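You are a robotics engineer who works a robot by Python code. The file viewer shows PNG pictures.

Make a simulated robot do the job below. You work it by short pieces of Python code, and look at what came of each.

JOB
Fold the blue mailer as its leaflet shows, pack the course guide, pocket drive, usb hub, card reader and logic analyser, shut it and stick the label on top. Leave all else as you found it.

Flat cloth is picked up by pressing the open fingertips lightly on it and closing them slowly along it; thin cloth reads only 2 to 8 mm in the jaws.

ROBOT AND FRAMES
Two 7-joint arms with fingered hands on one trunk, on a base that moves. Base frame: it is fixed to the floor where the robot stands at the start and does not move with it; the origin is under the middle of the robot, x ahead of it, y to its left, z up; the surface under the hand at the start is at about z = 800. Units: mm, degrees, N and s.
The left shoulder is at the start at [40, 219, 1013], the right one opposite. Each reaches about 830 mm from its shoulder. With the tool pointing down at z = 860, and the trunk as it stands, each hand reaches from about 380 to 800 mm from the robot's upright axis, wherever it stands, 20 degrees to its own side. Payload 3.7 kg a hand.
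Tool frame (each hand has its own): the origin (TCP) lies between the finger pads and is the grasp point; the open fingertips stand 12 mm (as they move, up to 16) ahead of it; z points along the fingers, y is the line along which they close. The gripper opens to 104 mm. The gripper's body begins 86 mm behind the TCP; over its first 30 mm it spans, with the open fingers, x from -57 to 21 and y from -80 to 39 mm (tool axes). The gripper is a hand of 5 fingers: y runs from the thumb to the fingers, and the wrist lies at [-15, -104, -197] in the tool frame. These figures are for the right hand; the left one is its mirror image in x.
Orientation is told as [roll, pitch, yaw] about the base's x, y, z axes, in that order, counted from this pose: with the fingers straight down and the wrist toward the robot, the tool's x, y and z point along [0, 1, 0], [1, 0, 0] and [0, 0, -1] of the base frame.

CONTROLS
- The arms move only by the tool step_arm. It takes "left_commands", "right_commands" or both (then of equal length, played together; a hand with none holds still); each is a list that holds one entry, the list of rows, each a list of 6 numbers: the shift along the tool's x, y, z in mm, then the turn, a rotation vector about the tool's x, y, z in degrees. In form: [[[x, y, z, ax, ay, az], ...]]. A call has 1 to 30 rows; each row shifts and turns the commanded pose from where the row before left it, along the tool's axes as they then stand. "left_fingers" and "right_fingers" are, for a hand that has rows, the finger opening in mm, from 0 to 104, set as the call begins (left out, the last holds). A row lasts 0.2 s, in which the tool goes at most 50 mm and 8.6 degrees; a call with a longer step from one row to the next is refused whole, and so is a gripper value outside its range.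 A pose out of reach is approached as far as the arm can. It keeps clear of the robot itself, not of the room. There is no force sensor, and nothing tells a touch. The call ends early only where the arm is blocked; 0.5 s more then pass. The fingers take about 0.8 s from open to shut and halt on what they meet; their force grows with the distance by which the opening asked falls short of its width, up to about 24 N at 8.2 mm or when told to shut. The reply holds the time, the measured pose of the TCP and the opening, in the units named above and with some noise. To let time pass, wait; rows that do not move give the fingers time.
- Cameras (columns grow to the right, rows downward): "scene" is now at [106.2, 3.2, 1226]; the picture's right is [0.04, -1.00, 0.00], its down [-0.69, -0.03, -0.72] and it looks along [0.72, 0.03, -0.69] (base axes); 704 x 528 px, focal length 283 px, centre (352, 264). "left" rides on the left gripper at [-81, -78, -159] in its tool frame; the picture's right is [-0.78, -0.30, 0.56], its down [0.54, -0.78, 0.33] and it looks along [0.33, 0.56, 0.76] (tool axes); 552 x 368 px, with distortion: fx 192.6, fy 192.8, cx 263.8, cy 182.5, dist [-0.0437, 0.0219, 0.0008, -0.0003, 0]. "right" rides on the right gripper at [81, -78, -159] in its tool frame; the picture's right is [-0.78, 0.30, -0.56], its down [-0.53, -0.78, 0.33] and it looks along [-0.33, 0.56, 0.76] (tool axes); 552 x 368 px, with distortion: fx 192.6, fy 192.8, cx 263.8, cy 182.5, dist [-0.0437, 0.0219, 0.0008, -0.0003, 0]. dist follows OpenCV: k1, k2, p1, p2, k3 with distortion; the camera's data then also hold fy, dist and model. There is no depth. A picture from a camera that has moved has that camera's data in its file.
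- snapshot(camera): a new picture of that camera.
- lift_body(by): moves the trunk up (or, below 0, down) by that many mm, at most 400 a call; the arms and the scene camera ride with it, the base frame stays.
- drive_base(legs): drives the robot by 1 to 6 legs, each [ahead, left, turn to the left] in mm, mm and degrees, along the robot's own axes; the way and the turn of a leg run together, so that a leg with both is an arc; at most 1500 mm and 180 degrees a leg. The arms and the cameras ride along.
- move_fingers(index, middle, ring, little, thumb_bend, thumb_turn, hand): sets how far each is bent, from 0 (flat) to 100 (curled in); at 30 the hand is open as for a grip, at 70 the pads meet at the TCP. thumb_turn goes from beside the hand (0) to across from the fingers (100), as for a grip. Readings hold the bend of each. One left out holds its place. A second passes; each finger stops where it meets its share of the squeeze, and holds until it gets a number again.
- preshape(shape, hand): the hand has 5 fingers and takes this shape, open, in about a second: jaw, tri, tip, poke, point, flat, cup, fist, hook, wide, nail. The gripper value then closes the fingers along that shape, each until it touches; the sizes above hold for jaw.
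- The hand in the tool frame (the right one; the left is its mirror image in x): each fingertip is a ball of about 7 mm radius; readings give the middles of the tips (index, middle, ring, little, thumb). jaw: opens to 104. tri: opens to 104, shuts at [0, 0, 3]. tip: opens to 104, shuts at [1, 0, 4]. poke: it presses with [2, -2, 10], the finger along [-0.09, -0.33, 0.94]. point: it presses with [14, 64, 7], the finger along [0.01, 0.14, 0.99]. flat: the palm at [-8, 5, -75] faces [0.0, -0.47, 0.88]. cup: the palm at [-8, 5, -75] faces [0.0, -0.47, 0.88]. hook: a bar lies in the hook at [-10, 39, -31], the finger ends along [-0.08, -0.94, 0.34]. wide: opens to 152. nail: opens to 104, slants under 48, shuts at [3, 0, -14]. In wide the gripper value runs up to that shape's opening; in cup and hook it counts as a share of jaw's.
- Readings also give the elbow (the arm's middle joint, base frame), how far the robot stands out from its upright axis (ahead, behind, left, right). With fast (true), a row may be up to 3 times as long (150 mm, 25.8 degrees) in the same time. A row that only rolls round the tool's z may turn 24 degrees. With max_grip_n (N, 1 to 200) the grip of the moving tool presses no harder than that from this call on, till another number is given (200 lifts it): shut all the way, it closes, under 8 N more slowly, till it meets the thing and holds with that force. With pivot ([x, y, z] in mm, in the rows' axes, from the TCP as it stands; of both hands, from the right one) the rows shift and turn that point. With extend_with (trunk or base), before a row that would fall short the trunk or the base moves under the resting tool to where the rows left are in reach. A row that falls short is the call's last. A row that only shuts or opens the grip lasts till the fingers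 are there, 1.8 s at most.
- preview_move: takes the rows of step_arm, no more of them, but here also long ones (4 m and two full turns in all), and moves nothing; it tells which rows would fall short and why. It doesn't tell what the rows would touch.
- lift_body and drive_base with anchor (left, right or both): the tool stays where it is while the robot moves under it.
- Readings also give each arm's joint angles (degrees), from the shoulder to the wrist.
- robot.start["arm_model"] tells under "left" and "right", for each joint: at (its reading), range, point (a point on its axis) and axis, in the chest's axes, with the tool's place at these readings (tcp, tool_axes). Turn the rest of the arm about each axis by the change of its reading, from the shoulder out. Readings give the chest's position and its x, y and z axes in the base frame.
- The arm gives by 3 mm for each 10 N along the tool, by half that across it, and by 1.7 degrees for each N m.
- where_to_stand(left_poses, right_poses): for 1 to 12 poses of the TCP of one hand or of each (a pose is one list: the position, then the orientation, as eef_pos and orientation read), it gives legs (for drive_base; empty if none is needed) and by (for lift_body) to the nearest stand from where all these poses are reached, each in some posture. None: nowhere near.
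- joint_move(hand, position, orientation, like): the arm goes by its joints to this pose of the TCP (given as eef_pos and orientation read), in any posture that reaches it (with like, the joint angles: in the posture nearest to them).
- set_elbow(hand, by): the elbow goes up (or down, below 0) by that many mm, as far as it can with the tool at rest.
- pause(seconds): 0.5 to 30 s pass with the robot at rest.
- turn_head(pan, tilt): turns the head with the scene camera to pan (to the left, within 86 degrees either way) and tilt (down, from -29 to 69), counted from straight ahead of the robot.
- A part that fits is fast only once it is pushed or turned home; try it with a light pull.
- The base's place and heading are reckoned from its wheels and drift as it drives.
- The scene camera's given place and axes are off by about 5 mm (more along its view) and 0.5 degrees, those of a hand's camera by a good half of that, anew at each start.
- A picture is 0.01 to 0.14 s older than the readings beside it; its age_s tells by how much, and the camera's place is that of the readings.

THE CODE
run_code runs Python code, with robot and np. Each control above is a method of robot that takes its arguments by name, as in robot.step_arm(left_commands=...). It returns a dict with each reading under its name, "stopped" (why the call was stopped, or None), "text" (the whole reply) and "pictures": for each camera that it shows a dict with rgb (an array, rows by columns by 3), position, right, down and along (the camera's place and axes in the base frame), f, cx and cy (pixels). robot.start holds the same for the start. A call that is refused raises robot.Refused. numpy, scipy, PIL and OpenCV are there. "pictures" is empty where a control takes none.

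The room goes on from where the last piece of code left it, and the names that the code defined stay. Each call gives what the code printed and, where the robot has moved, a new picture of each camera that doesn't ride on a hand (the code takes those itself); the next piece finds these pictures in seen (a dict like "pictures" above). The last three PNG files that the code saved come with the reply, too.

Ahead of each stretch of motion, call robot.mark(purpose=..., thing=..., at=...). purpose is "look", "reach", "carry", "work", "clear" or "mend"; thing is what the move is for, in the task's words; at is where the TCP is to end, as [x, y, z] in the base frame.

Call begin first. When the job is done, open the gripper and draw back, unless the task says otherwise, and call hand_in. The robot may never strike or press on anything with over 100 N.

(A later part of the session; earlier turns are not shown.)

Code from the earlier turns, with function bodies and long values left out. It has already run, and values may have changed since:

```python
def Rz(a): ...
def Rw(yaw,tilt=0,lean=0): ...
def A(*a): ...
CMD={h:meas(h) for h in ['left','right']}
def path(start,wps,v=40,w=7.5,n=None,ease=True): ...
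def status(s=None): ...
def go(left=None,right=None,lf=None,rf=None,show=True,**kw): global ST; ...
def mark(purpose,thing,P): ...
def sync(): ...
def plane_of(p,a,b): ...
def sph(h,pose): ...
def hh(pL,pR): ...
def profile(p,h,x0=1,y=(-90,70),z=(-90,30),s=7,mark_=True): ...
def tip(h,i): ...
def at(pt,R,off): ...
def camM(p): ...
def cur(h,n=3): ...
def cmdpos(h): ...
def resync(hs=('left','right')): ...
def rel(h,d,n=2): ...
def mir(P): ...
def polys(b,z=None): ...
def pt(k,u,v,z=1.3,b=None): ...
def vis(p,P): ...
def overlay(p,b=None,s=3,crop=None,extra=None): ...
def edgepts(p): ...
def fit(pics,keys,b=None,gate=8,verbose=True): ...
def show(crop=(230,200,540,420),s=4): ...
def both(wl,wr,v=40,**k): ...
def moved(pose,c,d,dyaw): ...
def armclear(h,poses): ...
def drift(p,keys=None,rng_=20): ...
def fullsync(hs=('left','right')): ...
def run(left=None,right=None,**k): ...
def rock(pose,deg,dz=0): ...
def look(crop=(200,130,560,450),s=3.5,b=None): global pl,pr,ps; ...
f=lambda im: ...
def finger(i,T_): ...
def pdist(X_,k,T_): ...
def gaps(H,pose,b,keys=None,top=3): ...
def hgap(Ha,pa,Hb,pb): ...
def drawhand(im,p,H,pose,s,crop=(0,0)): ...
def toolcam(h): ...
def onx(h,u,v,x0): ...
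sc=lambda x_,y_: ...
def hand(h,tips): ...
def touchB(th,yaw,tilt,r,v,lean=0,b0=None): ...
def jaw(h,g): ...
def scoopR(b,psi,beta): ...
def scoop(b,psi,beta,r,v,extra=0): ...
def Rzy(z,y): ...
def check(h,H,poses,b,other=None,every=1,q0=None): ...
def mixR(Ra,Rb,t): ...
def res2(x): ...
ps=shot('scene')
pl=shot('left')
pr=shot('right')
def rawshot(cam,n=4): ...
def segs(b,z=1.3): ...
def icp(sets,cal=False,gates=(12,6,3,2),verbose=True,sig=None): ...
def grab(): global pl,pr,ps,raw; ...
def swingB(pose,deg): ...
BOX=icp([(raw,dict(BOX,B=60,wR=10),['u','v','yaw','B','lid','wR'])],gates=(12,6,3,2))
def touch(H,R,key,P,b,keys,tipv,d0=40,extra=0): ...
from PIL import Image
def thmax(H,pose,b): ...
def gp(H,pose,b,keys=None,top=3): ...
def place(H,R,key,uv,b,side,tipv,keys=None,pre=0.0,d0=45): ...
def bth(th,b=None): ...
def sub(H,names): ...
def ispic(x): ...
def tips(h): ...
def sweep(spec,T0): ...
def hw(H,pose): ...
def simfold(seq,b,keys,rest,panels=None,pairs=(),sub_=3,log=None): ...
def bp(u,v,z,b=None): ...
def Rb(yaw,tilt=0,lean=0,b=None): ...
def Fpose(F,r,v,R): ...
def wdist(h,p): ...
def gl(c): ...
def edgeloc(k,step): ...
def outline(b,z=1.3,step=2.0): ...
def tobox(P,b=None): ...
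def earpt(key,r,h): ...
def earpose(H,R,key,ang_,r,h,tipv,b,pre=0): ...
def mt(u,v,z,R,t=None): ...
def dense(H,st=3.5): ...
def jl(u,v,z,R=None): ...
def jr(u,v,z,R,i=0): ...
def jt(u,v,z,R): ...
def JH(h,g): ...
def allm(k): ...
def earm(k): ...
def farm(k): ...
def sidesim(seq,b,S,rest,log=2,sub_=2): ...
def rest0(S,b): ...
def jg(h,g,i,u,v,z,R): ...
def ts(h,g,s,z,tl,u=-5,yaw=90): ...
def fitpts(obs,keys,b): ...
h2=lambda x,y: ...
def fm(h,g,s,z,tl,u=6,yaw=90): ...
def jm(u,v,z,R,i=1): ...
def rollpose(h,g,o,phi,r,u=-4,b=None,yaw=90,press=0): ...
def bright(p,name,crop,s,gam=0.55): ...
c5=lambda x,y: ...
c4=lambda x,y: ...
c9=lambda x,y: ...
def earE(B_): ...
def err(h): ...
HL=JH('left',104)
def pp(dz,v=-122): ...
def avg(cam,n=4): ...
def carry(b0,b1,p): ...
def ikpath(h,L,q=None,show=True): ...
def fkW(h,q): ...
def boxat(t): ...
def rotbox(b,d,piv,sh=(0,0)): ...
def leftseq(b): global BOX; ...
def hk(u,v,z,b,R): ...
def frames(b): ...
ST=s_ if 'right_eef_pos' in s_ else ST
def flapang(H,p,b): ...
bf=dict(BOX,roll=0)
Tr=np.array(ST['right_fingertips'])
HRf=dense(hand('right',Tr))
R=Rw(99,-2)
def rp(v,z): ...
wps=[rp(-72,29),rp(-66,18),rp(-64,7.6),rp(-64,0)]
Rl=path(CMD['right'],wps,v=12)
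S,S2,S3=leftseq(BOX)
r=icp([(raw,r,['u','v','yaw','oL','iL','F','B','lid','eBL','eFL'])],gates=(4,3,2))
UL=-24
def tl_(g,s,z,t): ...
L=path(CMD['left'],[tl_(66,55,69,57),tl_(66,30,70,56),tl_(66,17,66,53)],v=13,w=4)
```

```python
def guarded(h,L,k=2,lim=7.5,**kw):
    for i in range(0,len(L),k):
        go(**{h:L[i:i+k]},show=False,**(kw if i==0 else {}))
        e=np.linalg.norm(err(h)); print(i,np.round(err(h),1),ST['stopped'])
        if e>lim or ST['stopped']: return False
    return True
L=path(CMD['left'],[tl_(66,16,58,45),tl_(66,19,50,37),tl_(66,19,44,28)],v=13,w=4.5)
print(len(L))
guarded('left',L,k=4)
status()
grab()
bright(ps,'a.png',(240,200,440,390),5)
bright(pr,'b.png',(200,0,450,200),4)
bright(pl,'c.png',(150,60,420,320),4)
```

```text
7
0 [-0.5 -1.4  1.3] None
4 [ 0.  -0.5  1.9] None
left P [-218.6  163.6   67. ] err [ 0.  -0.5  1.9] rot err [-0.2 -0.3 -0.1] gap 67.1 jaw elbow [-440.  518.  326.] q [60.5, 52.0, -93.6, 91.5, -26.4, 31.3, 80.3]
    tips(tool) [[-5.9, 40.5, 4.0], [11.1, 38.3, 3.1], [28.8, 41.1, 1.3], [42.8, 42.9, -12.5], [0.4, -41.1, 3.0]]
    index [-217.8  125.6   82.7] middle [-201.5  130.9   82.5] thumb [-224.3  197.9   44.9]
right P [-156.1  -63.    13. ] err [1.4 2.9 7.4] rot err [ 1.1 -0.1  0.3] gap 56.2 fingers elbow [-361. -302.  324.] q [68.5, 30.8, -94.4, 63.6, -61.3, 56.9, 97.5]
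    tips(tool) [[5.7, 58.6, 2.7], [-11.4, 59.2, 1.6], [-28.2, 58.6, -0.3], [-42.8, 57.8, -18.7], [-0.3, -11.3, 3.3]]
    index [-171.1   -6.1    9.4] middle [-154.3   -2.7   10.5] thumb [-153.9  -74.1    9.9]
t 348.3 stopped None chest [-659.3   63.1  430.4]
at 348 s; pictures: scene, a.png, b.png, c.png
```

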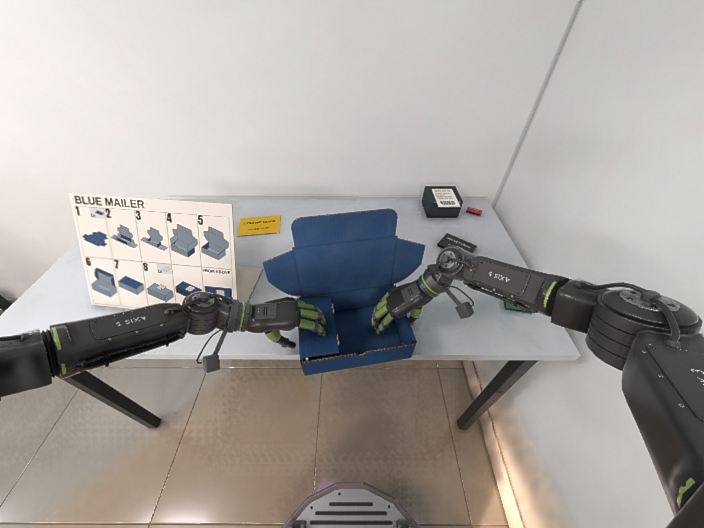

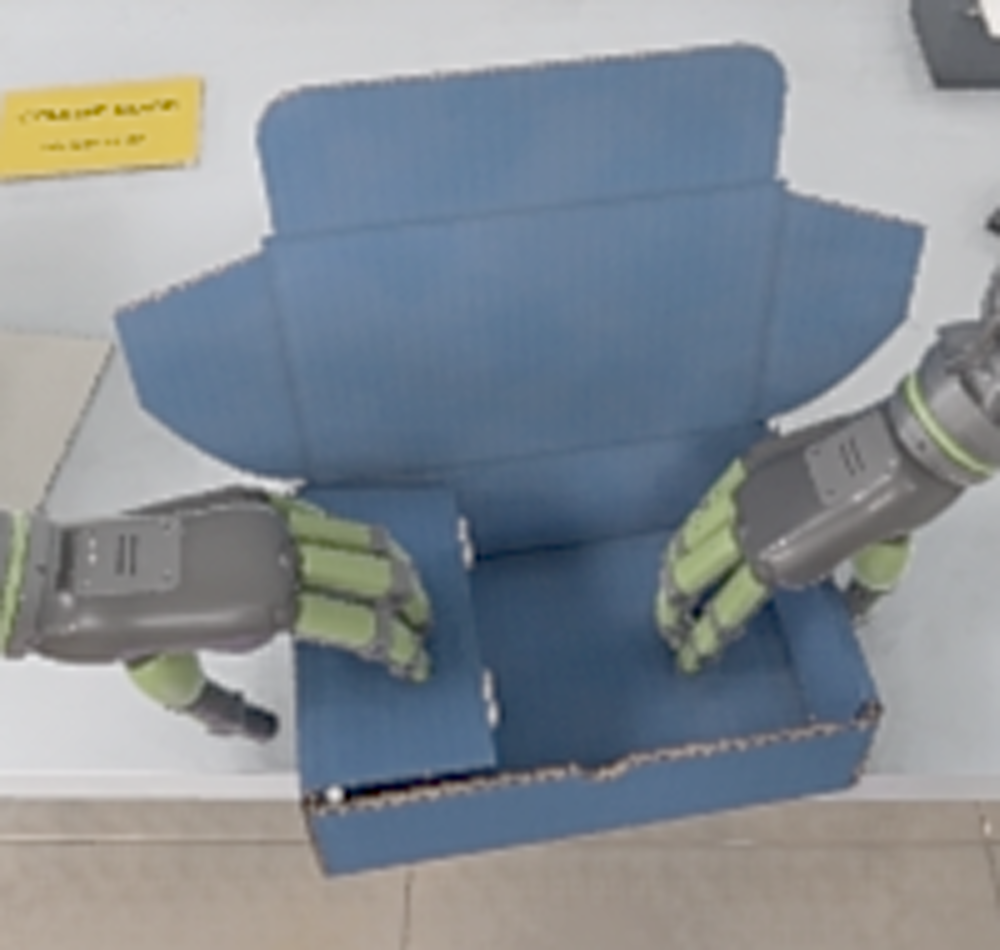

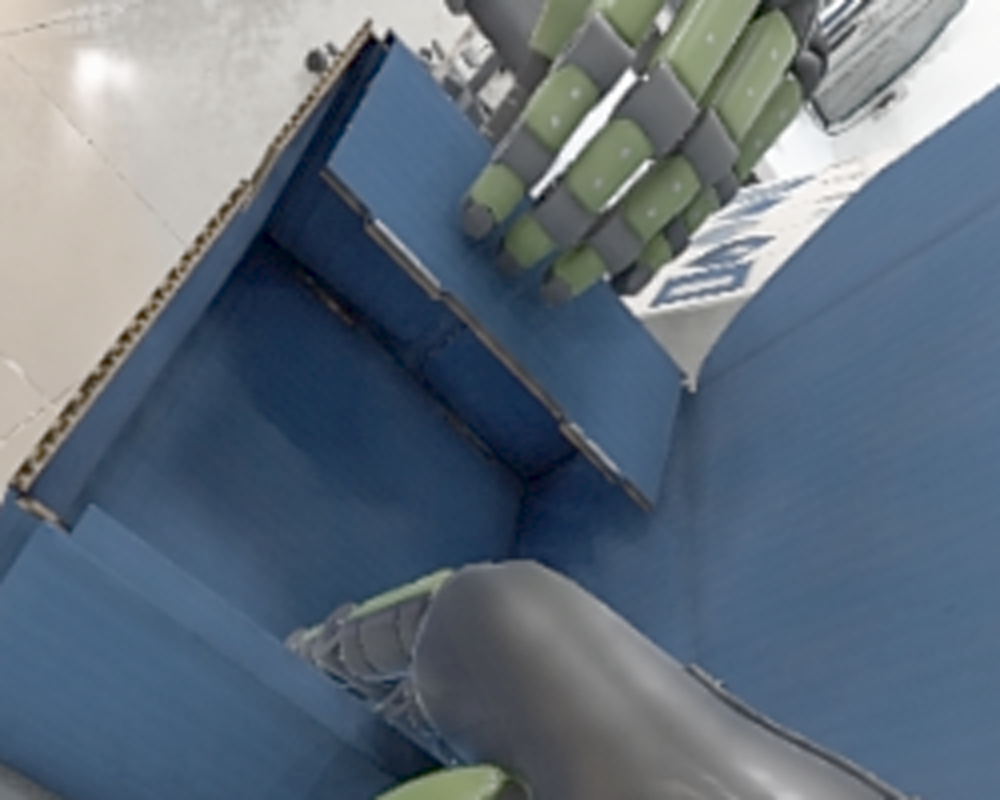

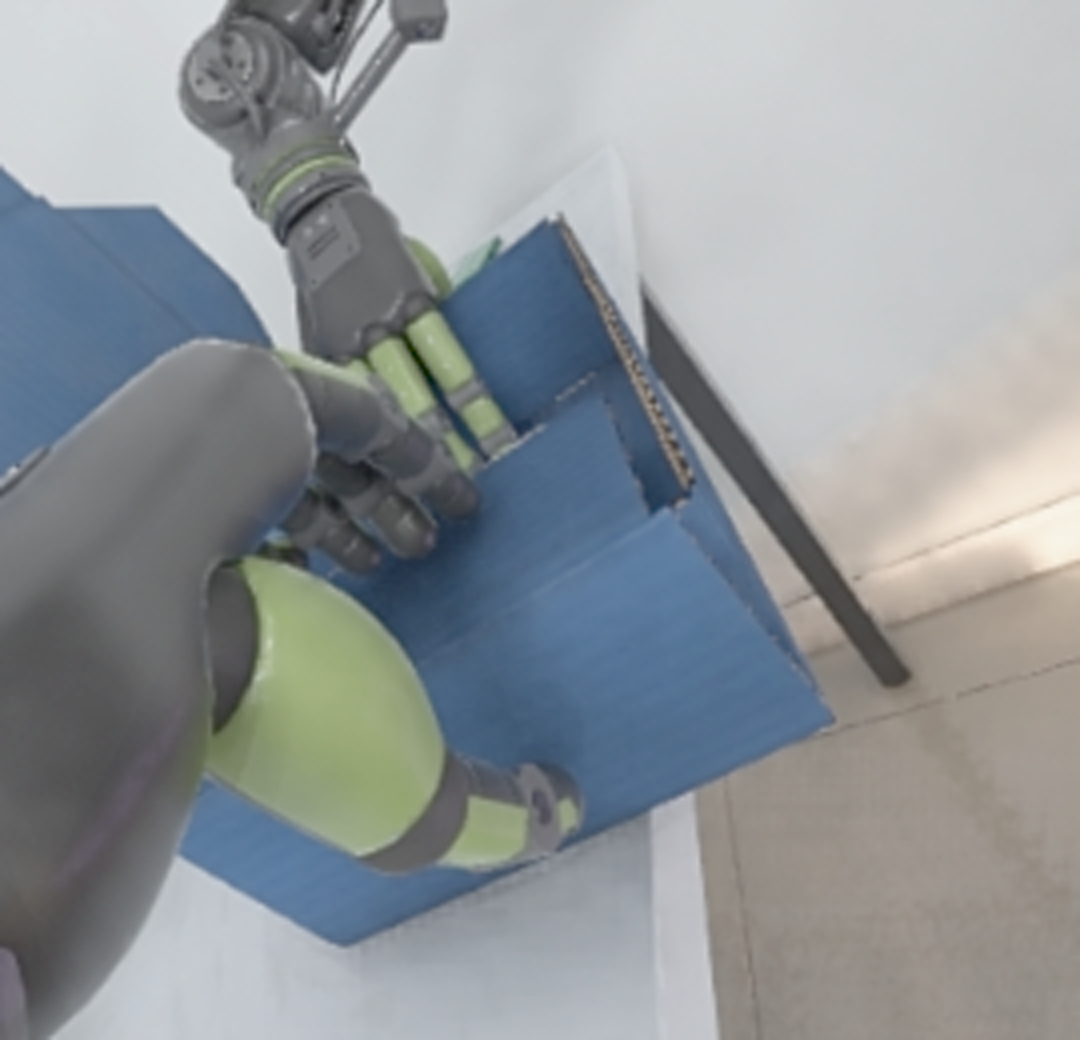

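```python
L=path(CMD['left'],[tl_(54,17,46,20),tl_(50,14,47,9),tl_(50,13,46,0)],v=13,w=4)
print(len(L)); _=ikpath('left',L)
ok=guarded('left',L,k=3,lf=50)
status()
grab()
bright(ps,'a.png',(240,200,440,390),5)
bright(pr,'b.png',(200,0,450,200),4)
bright(pl,'c.png',(150,60,420,320),4)
```

```text
8
   [-219.  165.   64.] [ 63.  51. -96.  91. -28.  30.  83.] 0.0 dq 3
   [-219.  165.   61.] [  68.   51. -102.   93.  -32.   28.   89.] 0.0 dq 6
   [-219.  165.   59.] [  73.   49. -108.   94.  -36.   25.   96.] 0.0 dq 6
   [-219.  164.   57.] [  79.   47. -114.   95.  -40.   23.  102.] 0.0 dq 7
   [-218.  162.   55.] [  84.   44. -120.   95.  -43.   21.  109.] 0.0 dq 7
   [-218.  161.   53.] [  89.   40. -126.   96.  -45.   19.  115.] 0.0 dq 6
   [-218.  160.   50.] [  93.   36. -132.   96.  -47.   18.  120.] 0.0 dq 6
   [-218.  160.   49.] [  95.   34. -134.   96.  -47.   17.  123.] 0.0 dq 3
0 [-0.7 -0.7  0.7] None
3 [-0.6 -0.6  1.9] None
6 [ 1.1 -0.3  1.4] None
left P [-216.7  159.8   50. ] err [ 1.1 -0.3  1.4] rot err [-0.2 -0.3  0.1] gap 49.9 jaw elbow [-350.  442.  445.] q [95.9, 33.6, -135.1, 96.4, -46.1, 16.5, 122.4]
    tips(tool) [[-5.9, 31.8, 4.1], [9.7, 32.9, 4.1], [28.2, 31.5, 1.0], [43.1, 34.3, -13.0], [0.5, -33.3, 3.1]]
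    index [-216.8  127.4   46. ] middle [-201.3  129.1   46.1] thumb [-222.2  192.6   46.7]
right P [-156.4  -63.4   13.6] err [1.1 2.5 8. ] rot err [ 1.2 -0.   0.2] gap 56.2 fingers elbow [-360. -303.  327.] q [68.5, 30.9, -94.4, 63.7, -61.3, 56.9, 97.5]
    tips(tool) [[5.7, 58.6, 2.7], [-10.7, 60.1, 3.0], [-28.2, 58.6, -0.3], [-42.8, 57.8, -18.7], [-0.3, -11.3, 3.3]]
    index [-171.4   -6.5   10.1] middle [-155.4   -2.4    9.8] thumb [-154.3  -74.6   10.5]
t 351.6 stopped None chest [-659.2   63.2  429.2]
at 352 s; pictures: scene, a.png, b.png, c.png
```

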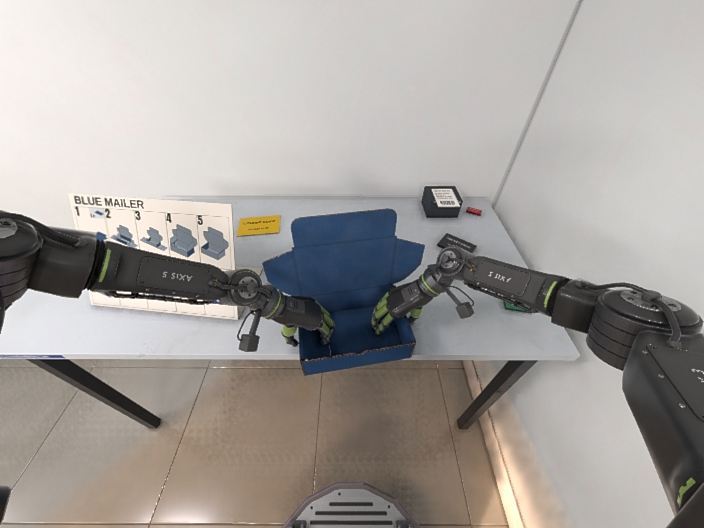

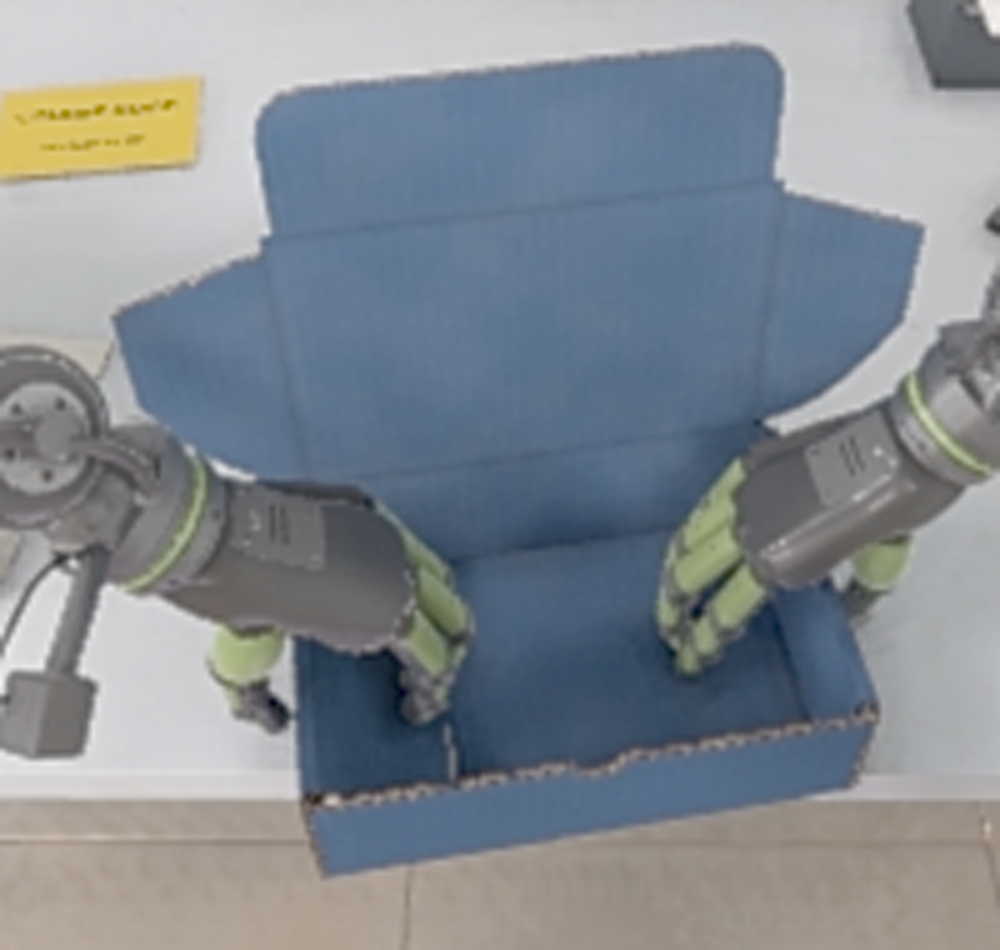

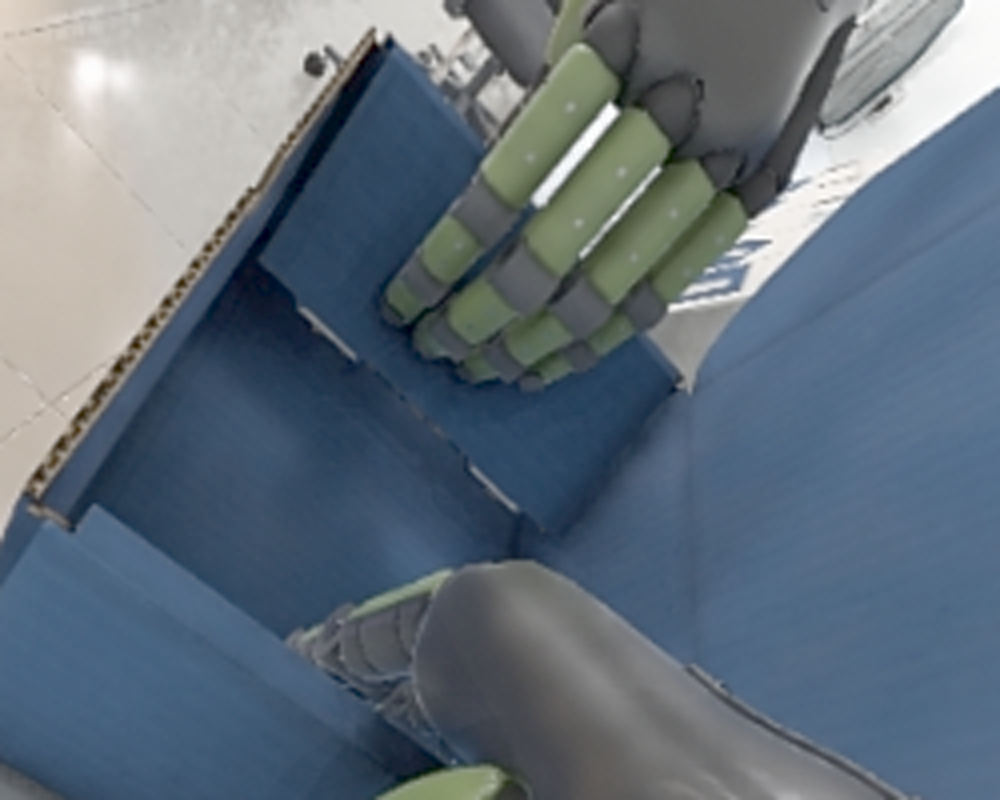

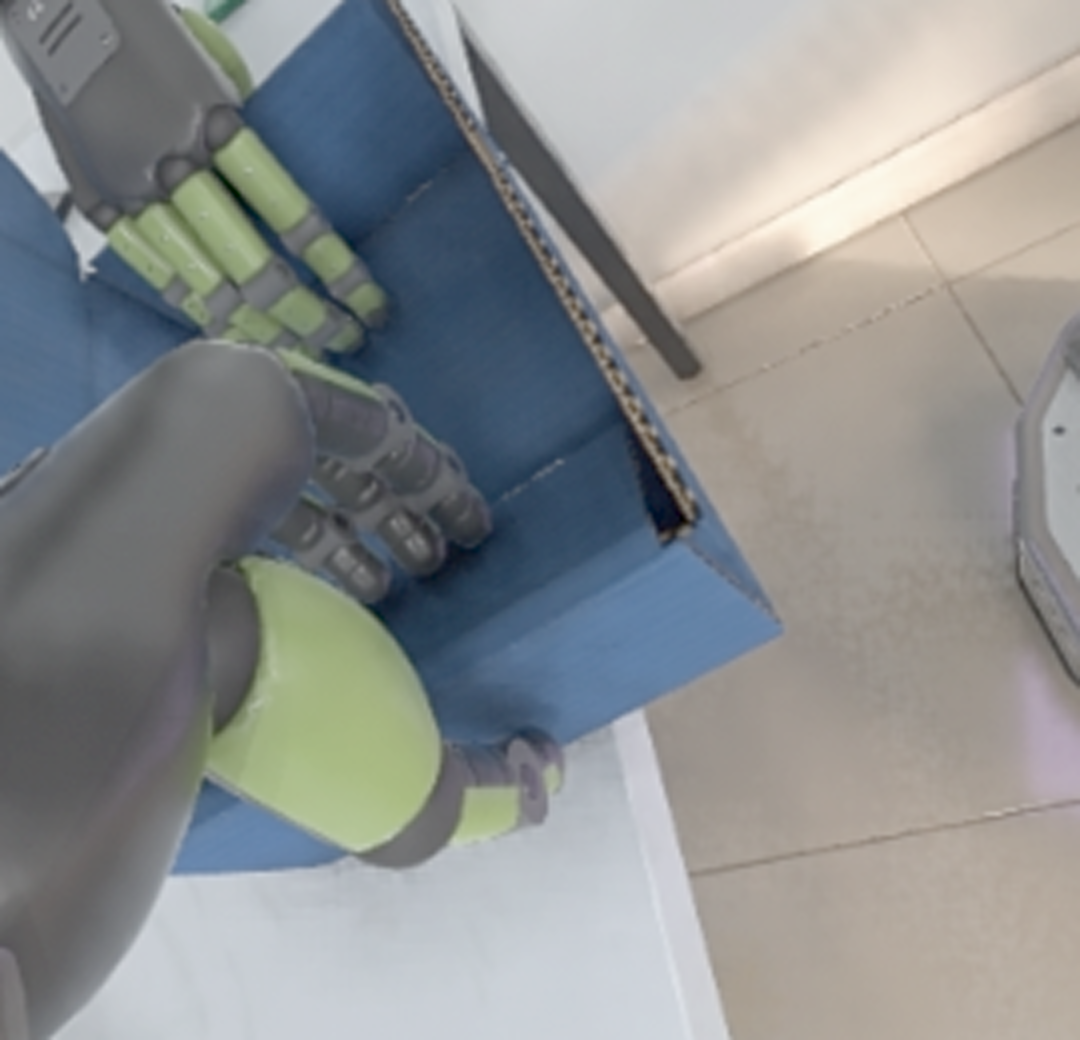

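```python
L=path(CMD['left'],[tl_(26,11,42,0)],n=4)
ok=guarded('left',L,k=4,lf=26)
pP=(bp(UL,122.8,34),Rb(-90,0))
if ok:
    L=path(CMD['left'],[pP],n=4)+[pP]
    ok=guarded('left',L,k=5,lf=0,max_grip_n=16)
status()
grab()
bright(ps,'a.png',(240,200,440,390),5)
bright(pr,'b.png',(230,0,400,150),6)
bright(pl,'c.png',(200,100,380,280),6)
```

```text
0 [-0.4 -1.4 -1.3] None
0 [ 0.1 -3.5  3.6] None
left P [-220.8  173.    37.6] err [ 0.1 -3.5  3.6] rot err [-0.3 -0.4  0.1] gap 27.1 jaw elbow [-356.  456.  432.] q [93.3, 36.1, -134.0, 95.7, -46.3, 17.0, 119.3]
    tips(tool) [[-5.8, 21.3, 3.6], [11.1, 21.9, 4.2], [27.1, 26.1, 0.2], [42.8, 18.9, -11.4], [-0.6, -12.3, 1.2]]
    index [-222.6  151.    34.1] middle [-205.9  153.5   33.6] thumb [-223.6  185.    36.3]
right P [-156.1  -63.4   13.3] err [1.4 2.6 7.7] rot err [ 1.3 -0.1  0.1] gap 55.0 fingers elbow [-360. -302.  329.] q [68.6, 30.9, -94.4, 63.7, -61.3, 56.9, 97.6]
    tips(tool) [[6.2, 57.7, 2.7], [-10.9, 60.3, 4.2], [-28.2, 58.6, -0.3], [-42.8, 57.8, -18.7], [-0.3, -11.3, 3.3]]
    index [-171.3   -7.4    9.9] middle [-154.8   -2.2    8.4] thumb [-154.   -74.5   10.1]
t 354.6 stopped None chest [-658.5   62.3  429.2]
at 355 s; pictures: scene, a.png, b.png, c.png
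```

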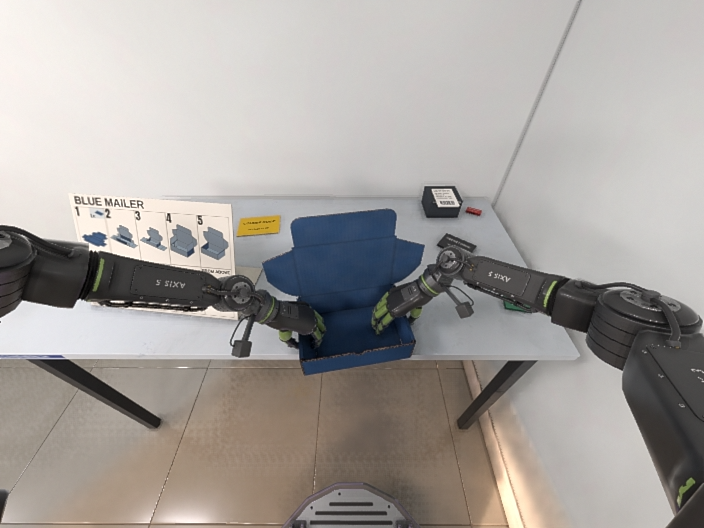

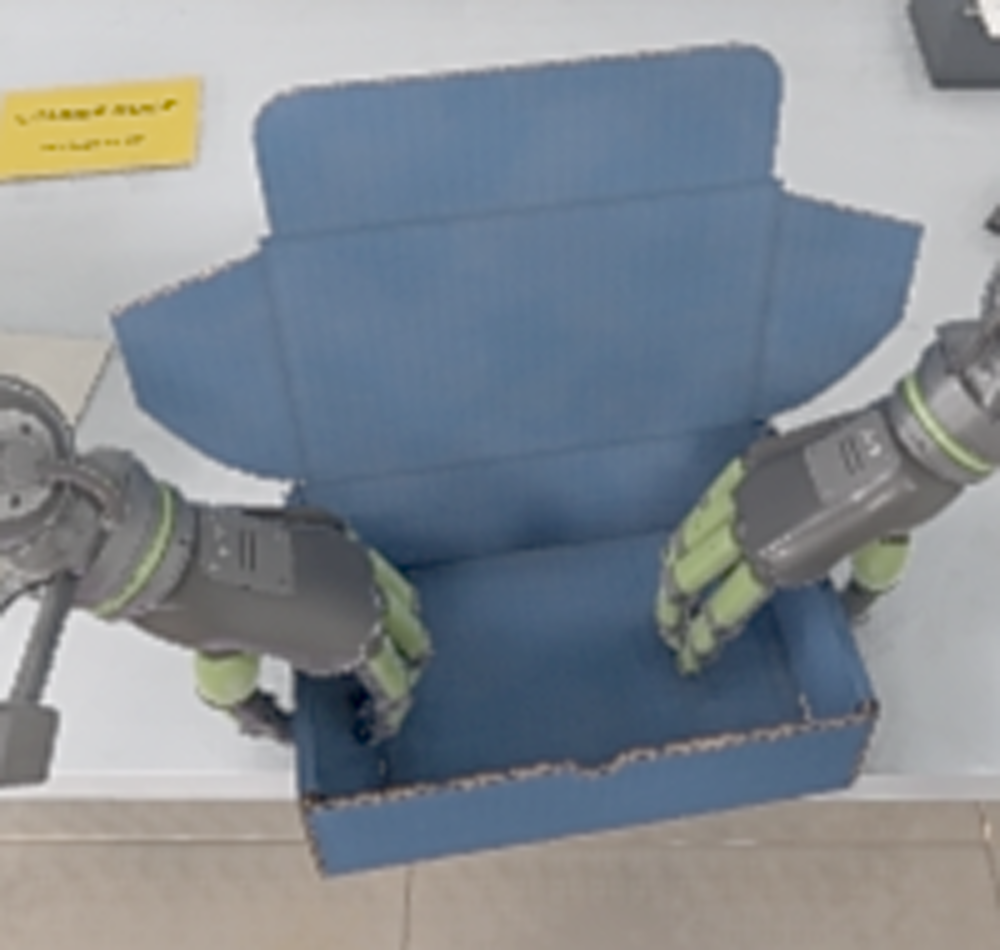

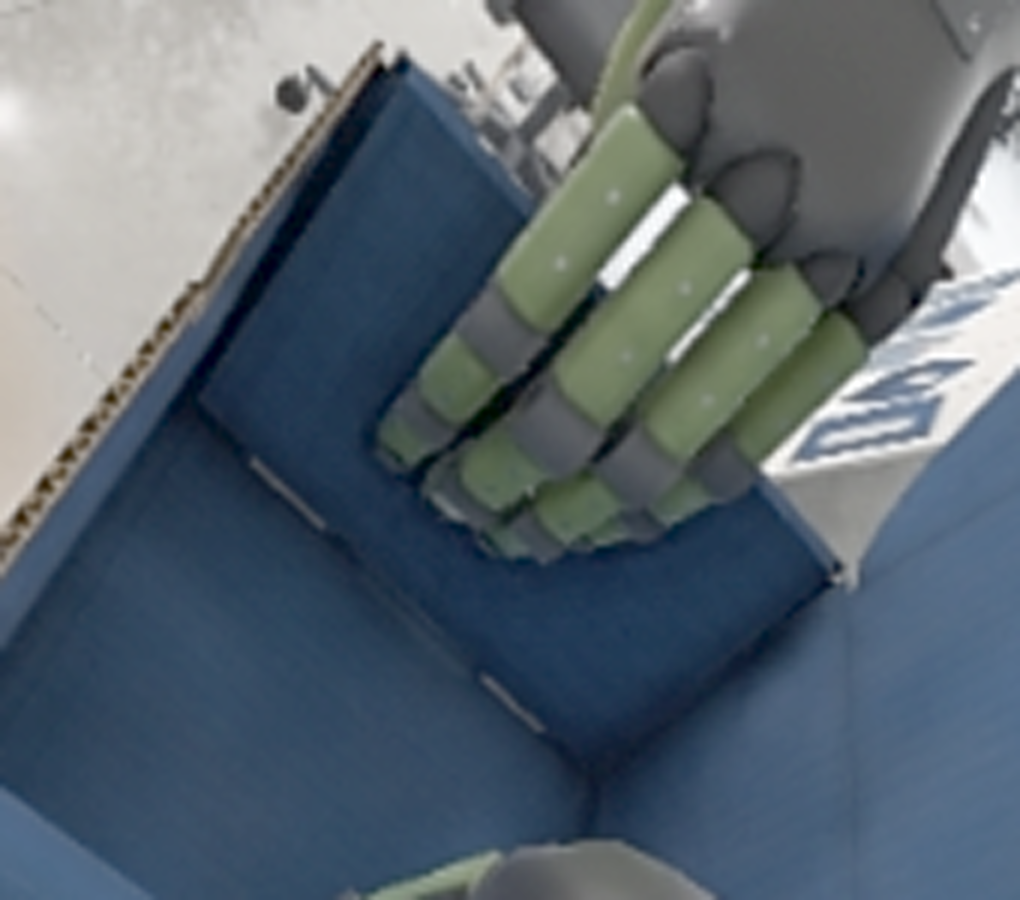

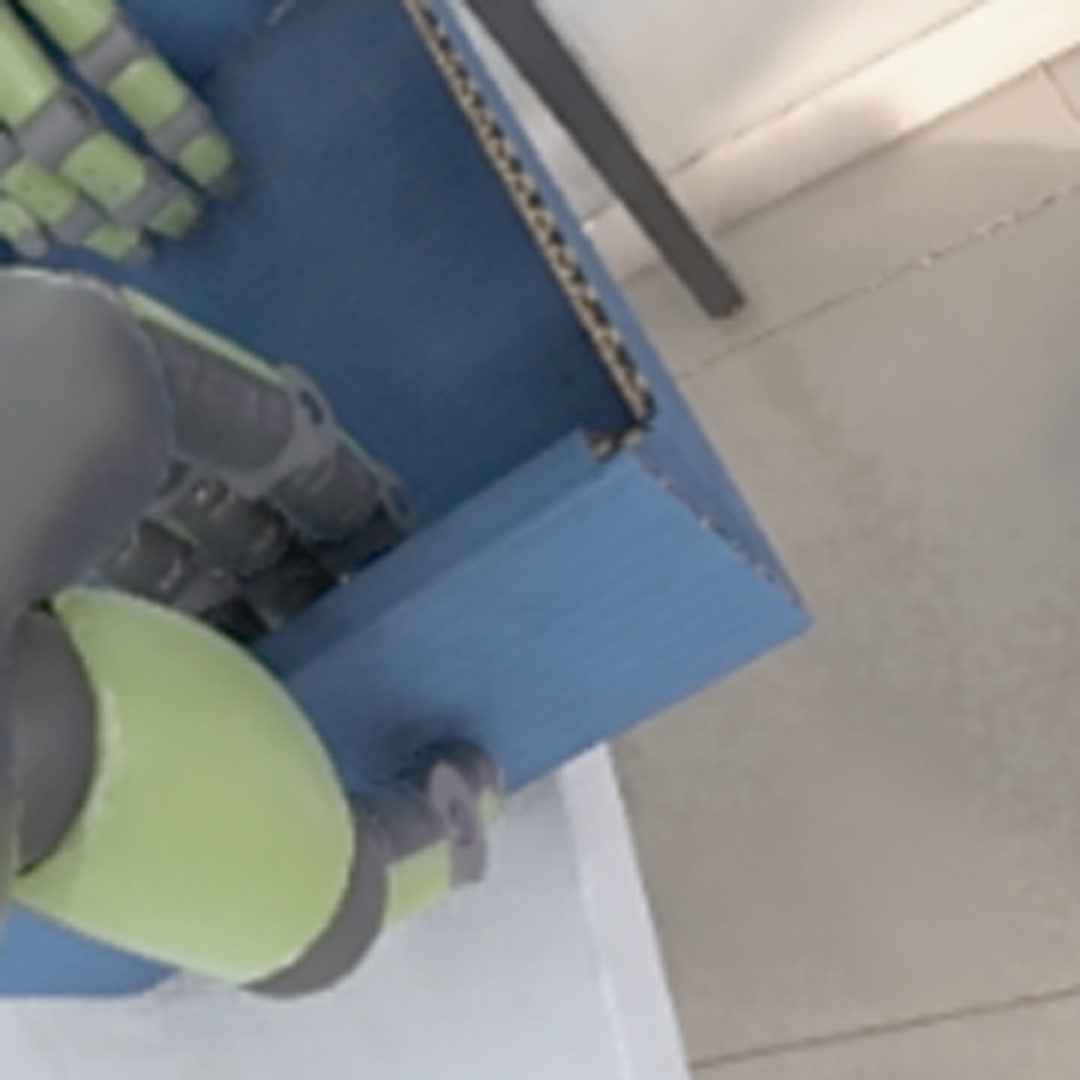

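```python
pP=(bp(UL,122,40),Rb(-90,0))
L=path(CMD['left'],[pP],n=2)+[pP]*2
ok=guarded('left',L,k=5,lf=0,max_grip_n=200)
status()
grab()
bright(ps,'a.png',(240,200,440,390),5)
bright(pr,'b.png',(230,0,400,150),6)
bright(pl,'c.png',(200,100,380,280),6)
```

```text
0 [ 0.2 -0.4 -1.4] None
left P [-220.5  175.3   38.6] err [ 0.2 -0.4 -1.4] rot err [-0.1 -0.3 -0. ] gap 21.9 jaw elbow [-354.  459.  434.] q [94.0, 36.2, -134.4, 96.2, -46.4, 17.1, 119.6]
    tips(tool) [[-6.4, 18.8, 3.5], [11.8, 20.2, 4.0], [27.8, 20.4, -0.4], [42.7, 15.6, -12.6], [-1.3, -12.9, 2.6]]
    index [-223.4  155.7   35.1] middle [-205.3  157.5   34.7] thumb [-224.1  187.8   35.9]
right P [-156.7  -63.5   14.1] err [0.8 2.4 8.5] rot err [1.3 0.  0.2] gap 56.2 fingers elbow [-360. -302.  329.] q [68.6, 30.9, -94.4, 63.9, -61.3, 56.8, 97.7]
    tips(tool) [[6.0, 58.7, 2.2], [-10.8, 60.9, 4.4], [-28.2, 58.6, -0.3], [-42.8, 57.8, -18.7], [-0.3, -11.3, 3.3]]
    index [-172.    -6.5   11.2] middle [-155.7   -1.7    9. ] thumb [-154.6  -74.6   10.9]
t 355.9 stopped None chest [-658.5   62.2  428.6]
at 356 s; pictures: scene, a.png, b.png, c.png
```

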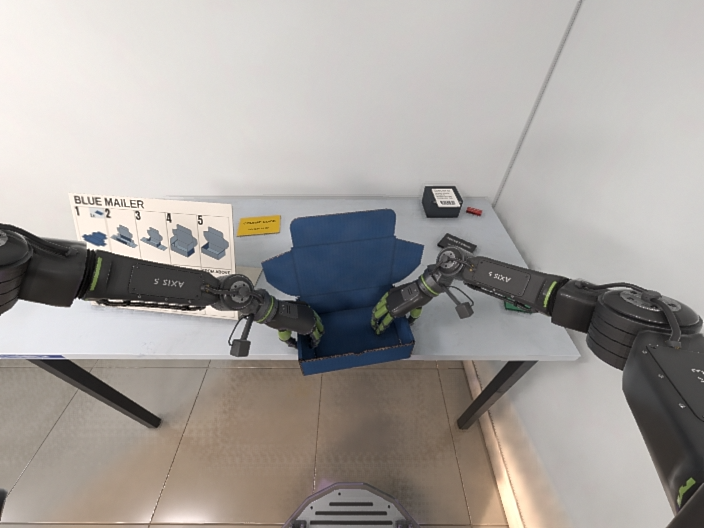

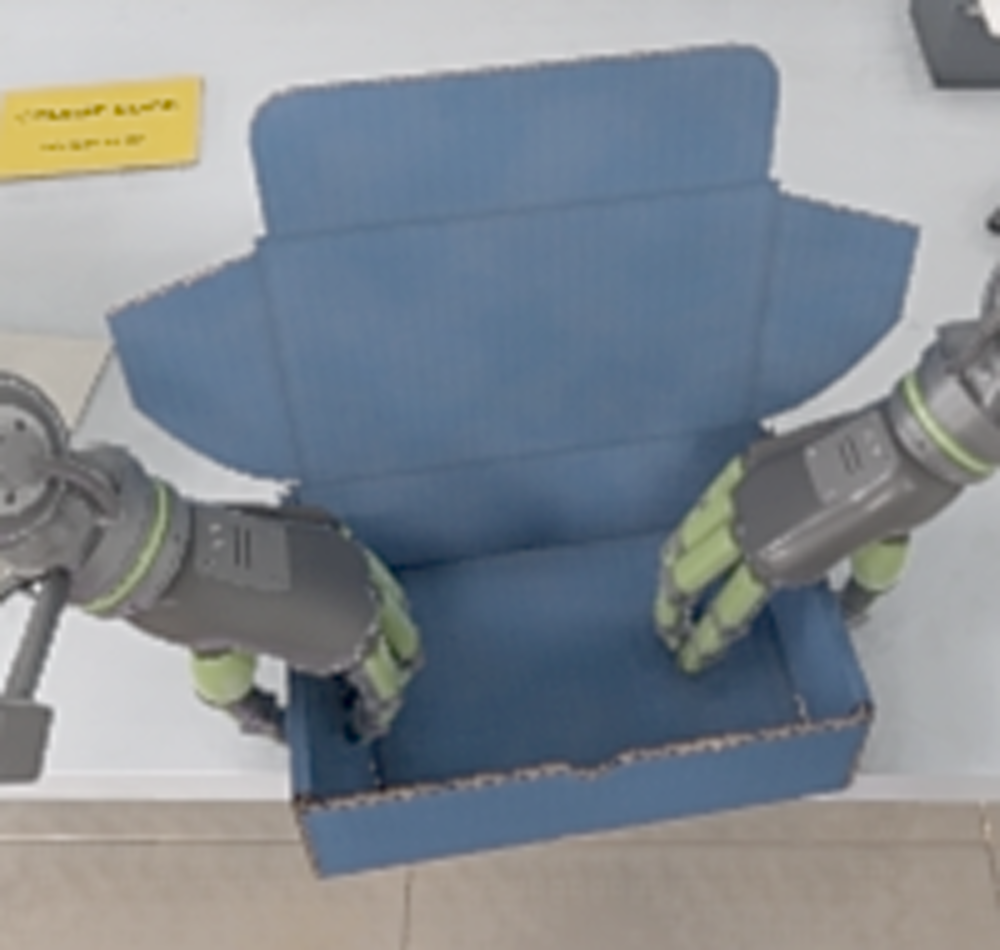

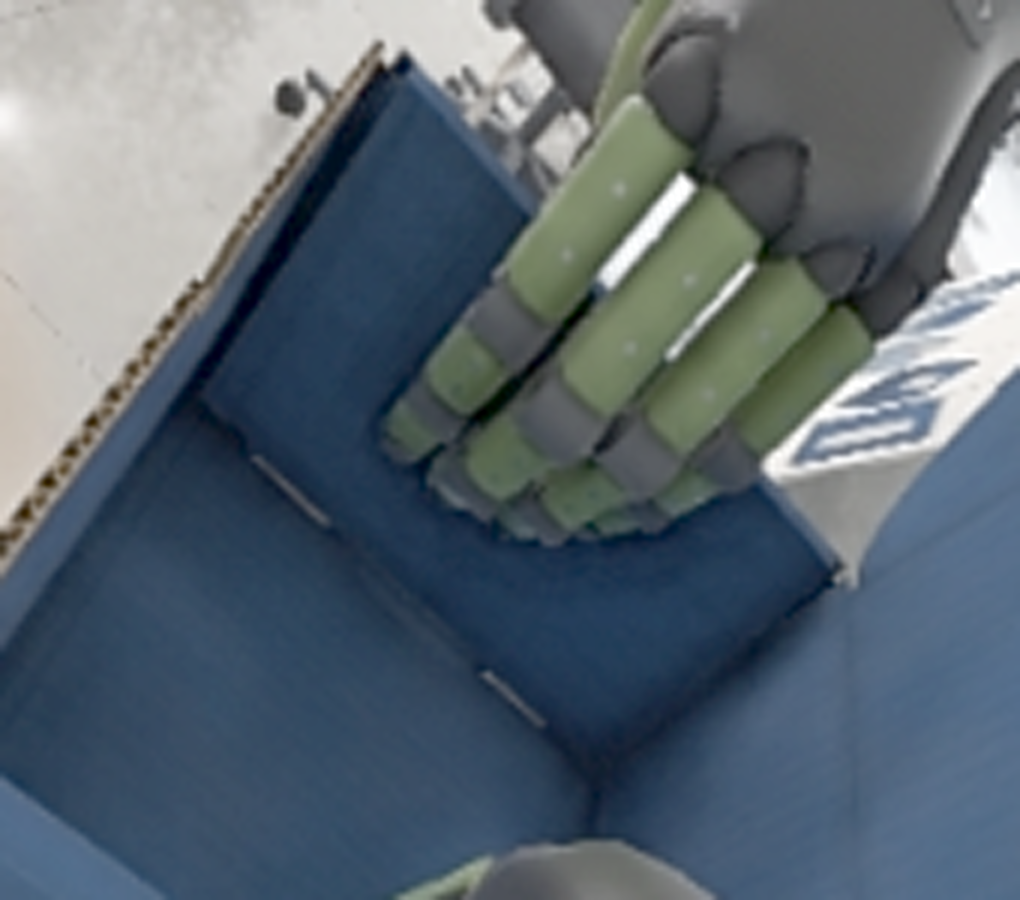

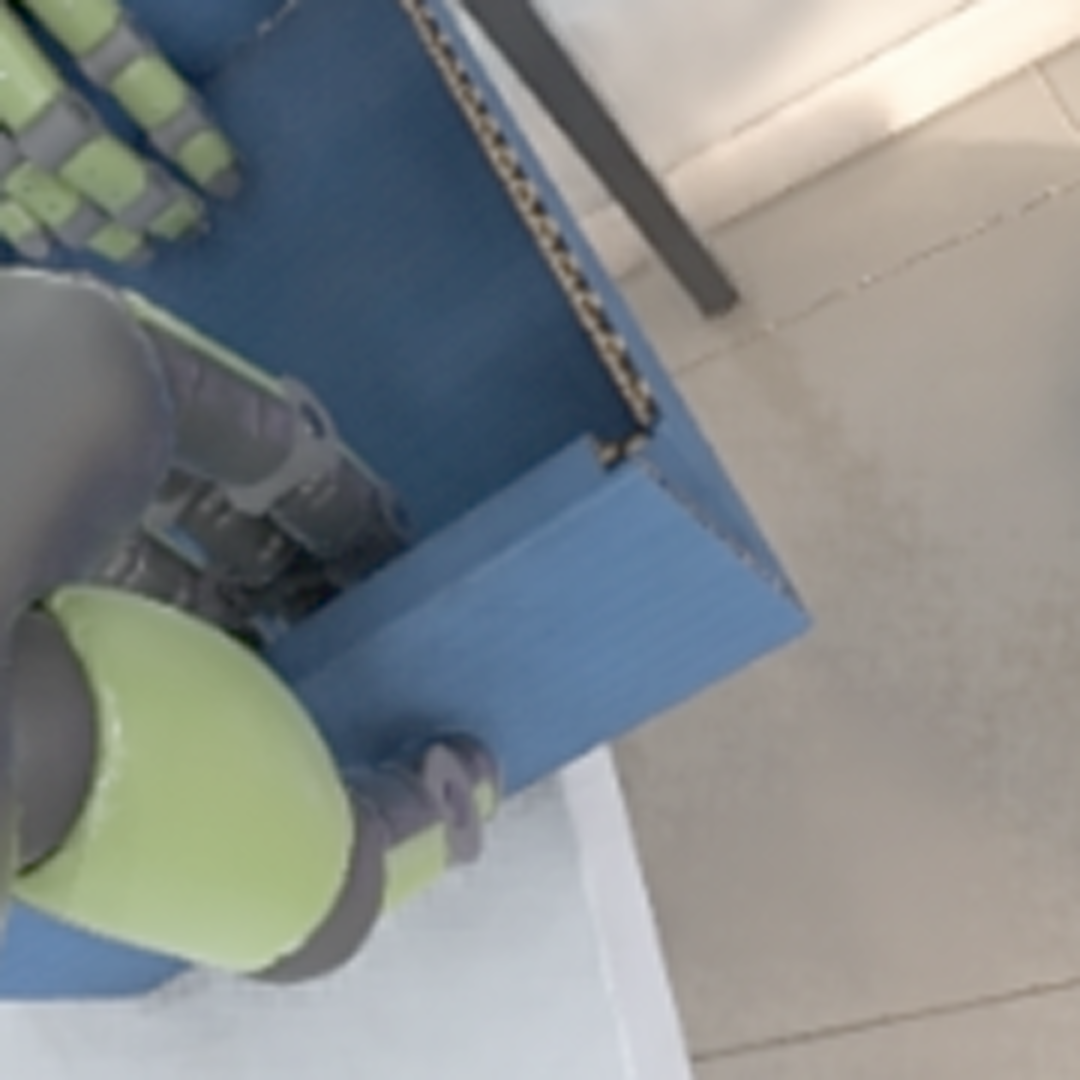

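```python
c0=bp(UL,119,37)
pT=at(c0,Rb(-90,11),A(0,3,3))
L=path(CMD['left'],[pT],n=4)+[pT]
ok=guarded('left',L,k=5)
status()
grab()
bright(pr,'b.png',(230,0,400,150),6)
bright(pl,'c.png',(200,100,380,280),6)
```

```text
0 [ 0.1  0.9 -1.6] None
left P [-220.7  177.2   37.8] err [ 0.1  0.9 -1.6] rot err [ 0.2  0.2 -0.4] gap 12.1 jaw elbow [-393.  496.  379.] q [79.8, 46.1, -117.2, 93.8, -40.8, 22.8, 102.8]
    tips(tool) [[-4.7, 11.2, 2.8], [10.4, 12.1, 2.7], [27.9, 13.9, -1.4], [43.2, 14.1, -11.6], [-0.8, -7.4, -0.8]]
    index [-223.3  165.    37.2] middle [-208.3  166.7   37.4] thumb [-222.8  184.3   37.2]
right P [-155.3  -62.9   11.6] err [2.3 3.1 6. ] rot err [ 1. -0. -0.] gap 55.1 fingers elbow [-360. -302.  329.] q [68.6, 30.9, -94.5, 63.7, -61.4, 56.8, 97.8]
    tips(tool) [[5.7, 56.9, 3.2], [-12.5, 58.7, 2.2], [-28.2, 58.6, -0.3], [-42.8, 57.8, -18.7], [-0.3, -11.3, 3.3]]
    index [-169.7   -7.6    7.4] middle [-152.    -3.     8.4] thumb [-153.2  -74.     8.5]
t 358.0 stopped None chest [-659.6   63.4  429.8]
at 358 s; pictures: scene, b.png, c.png
```

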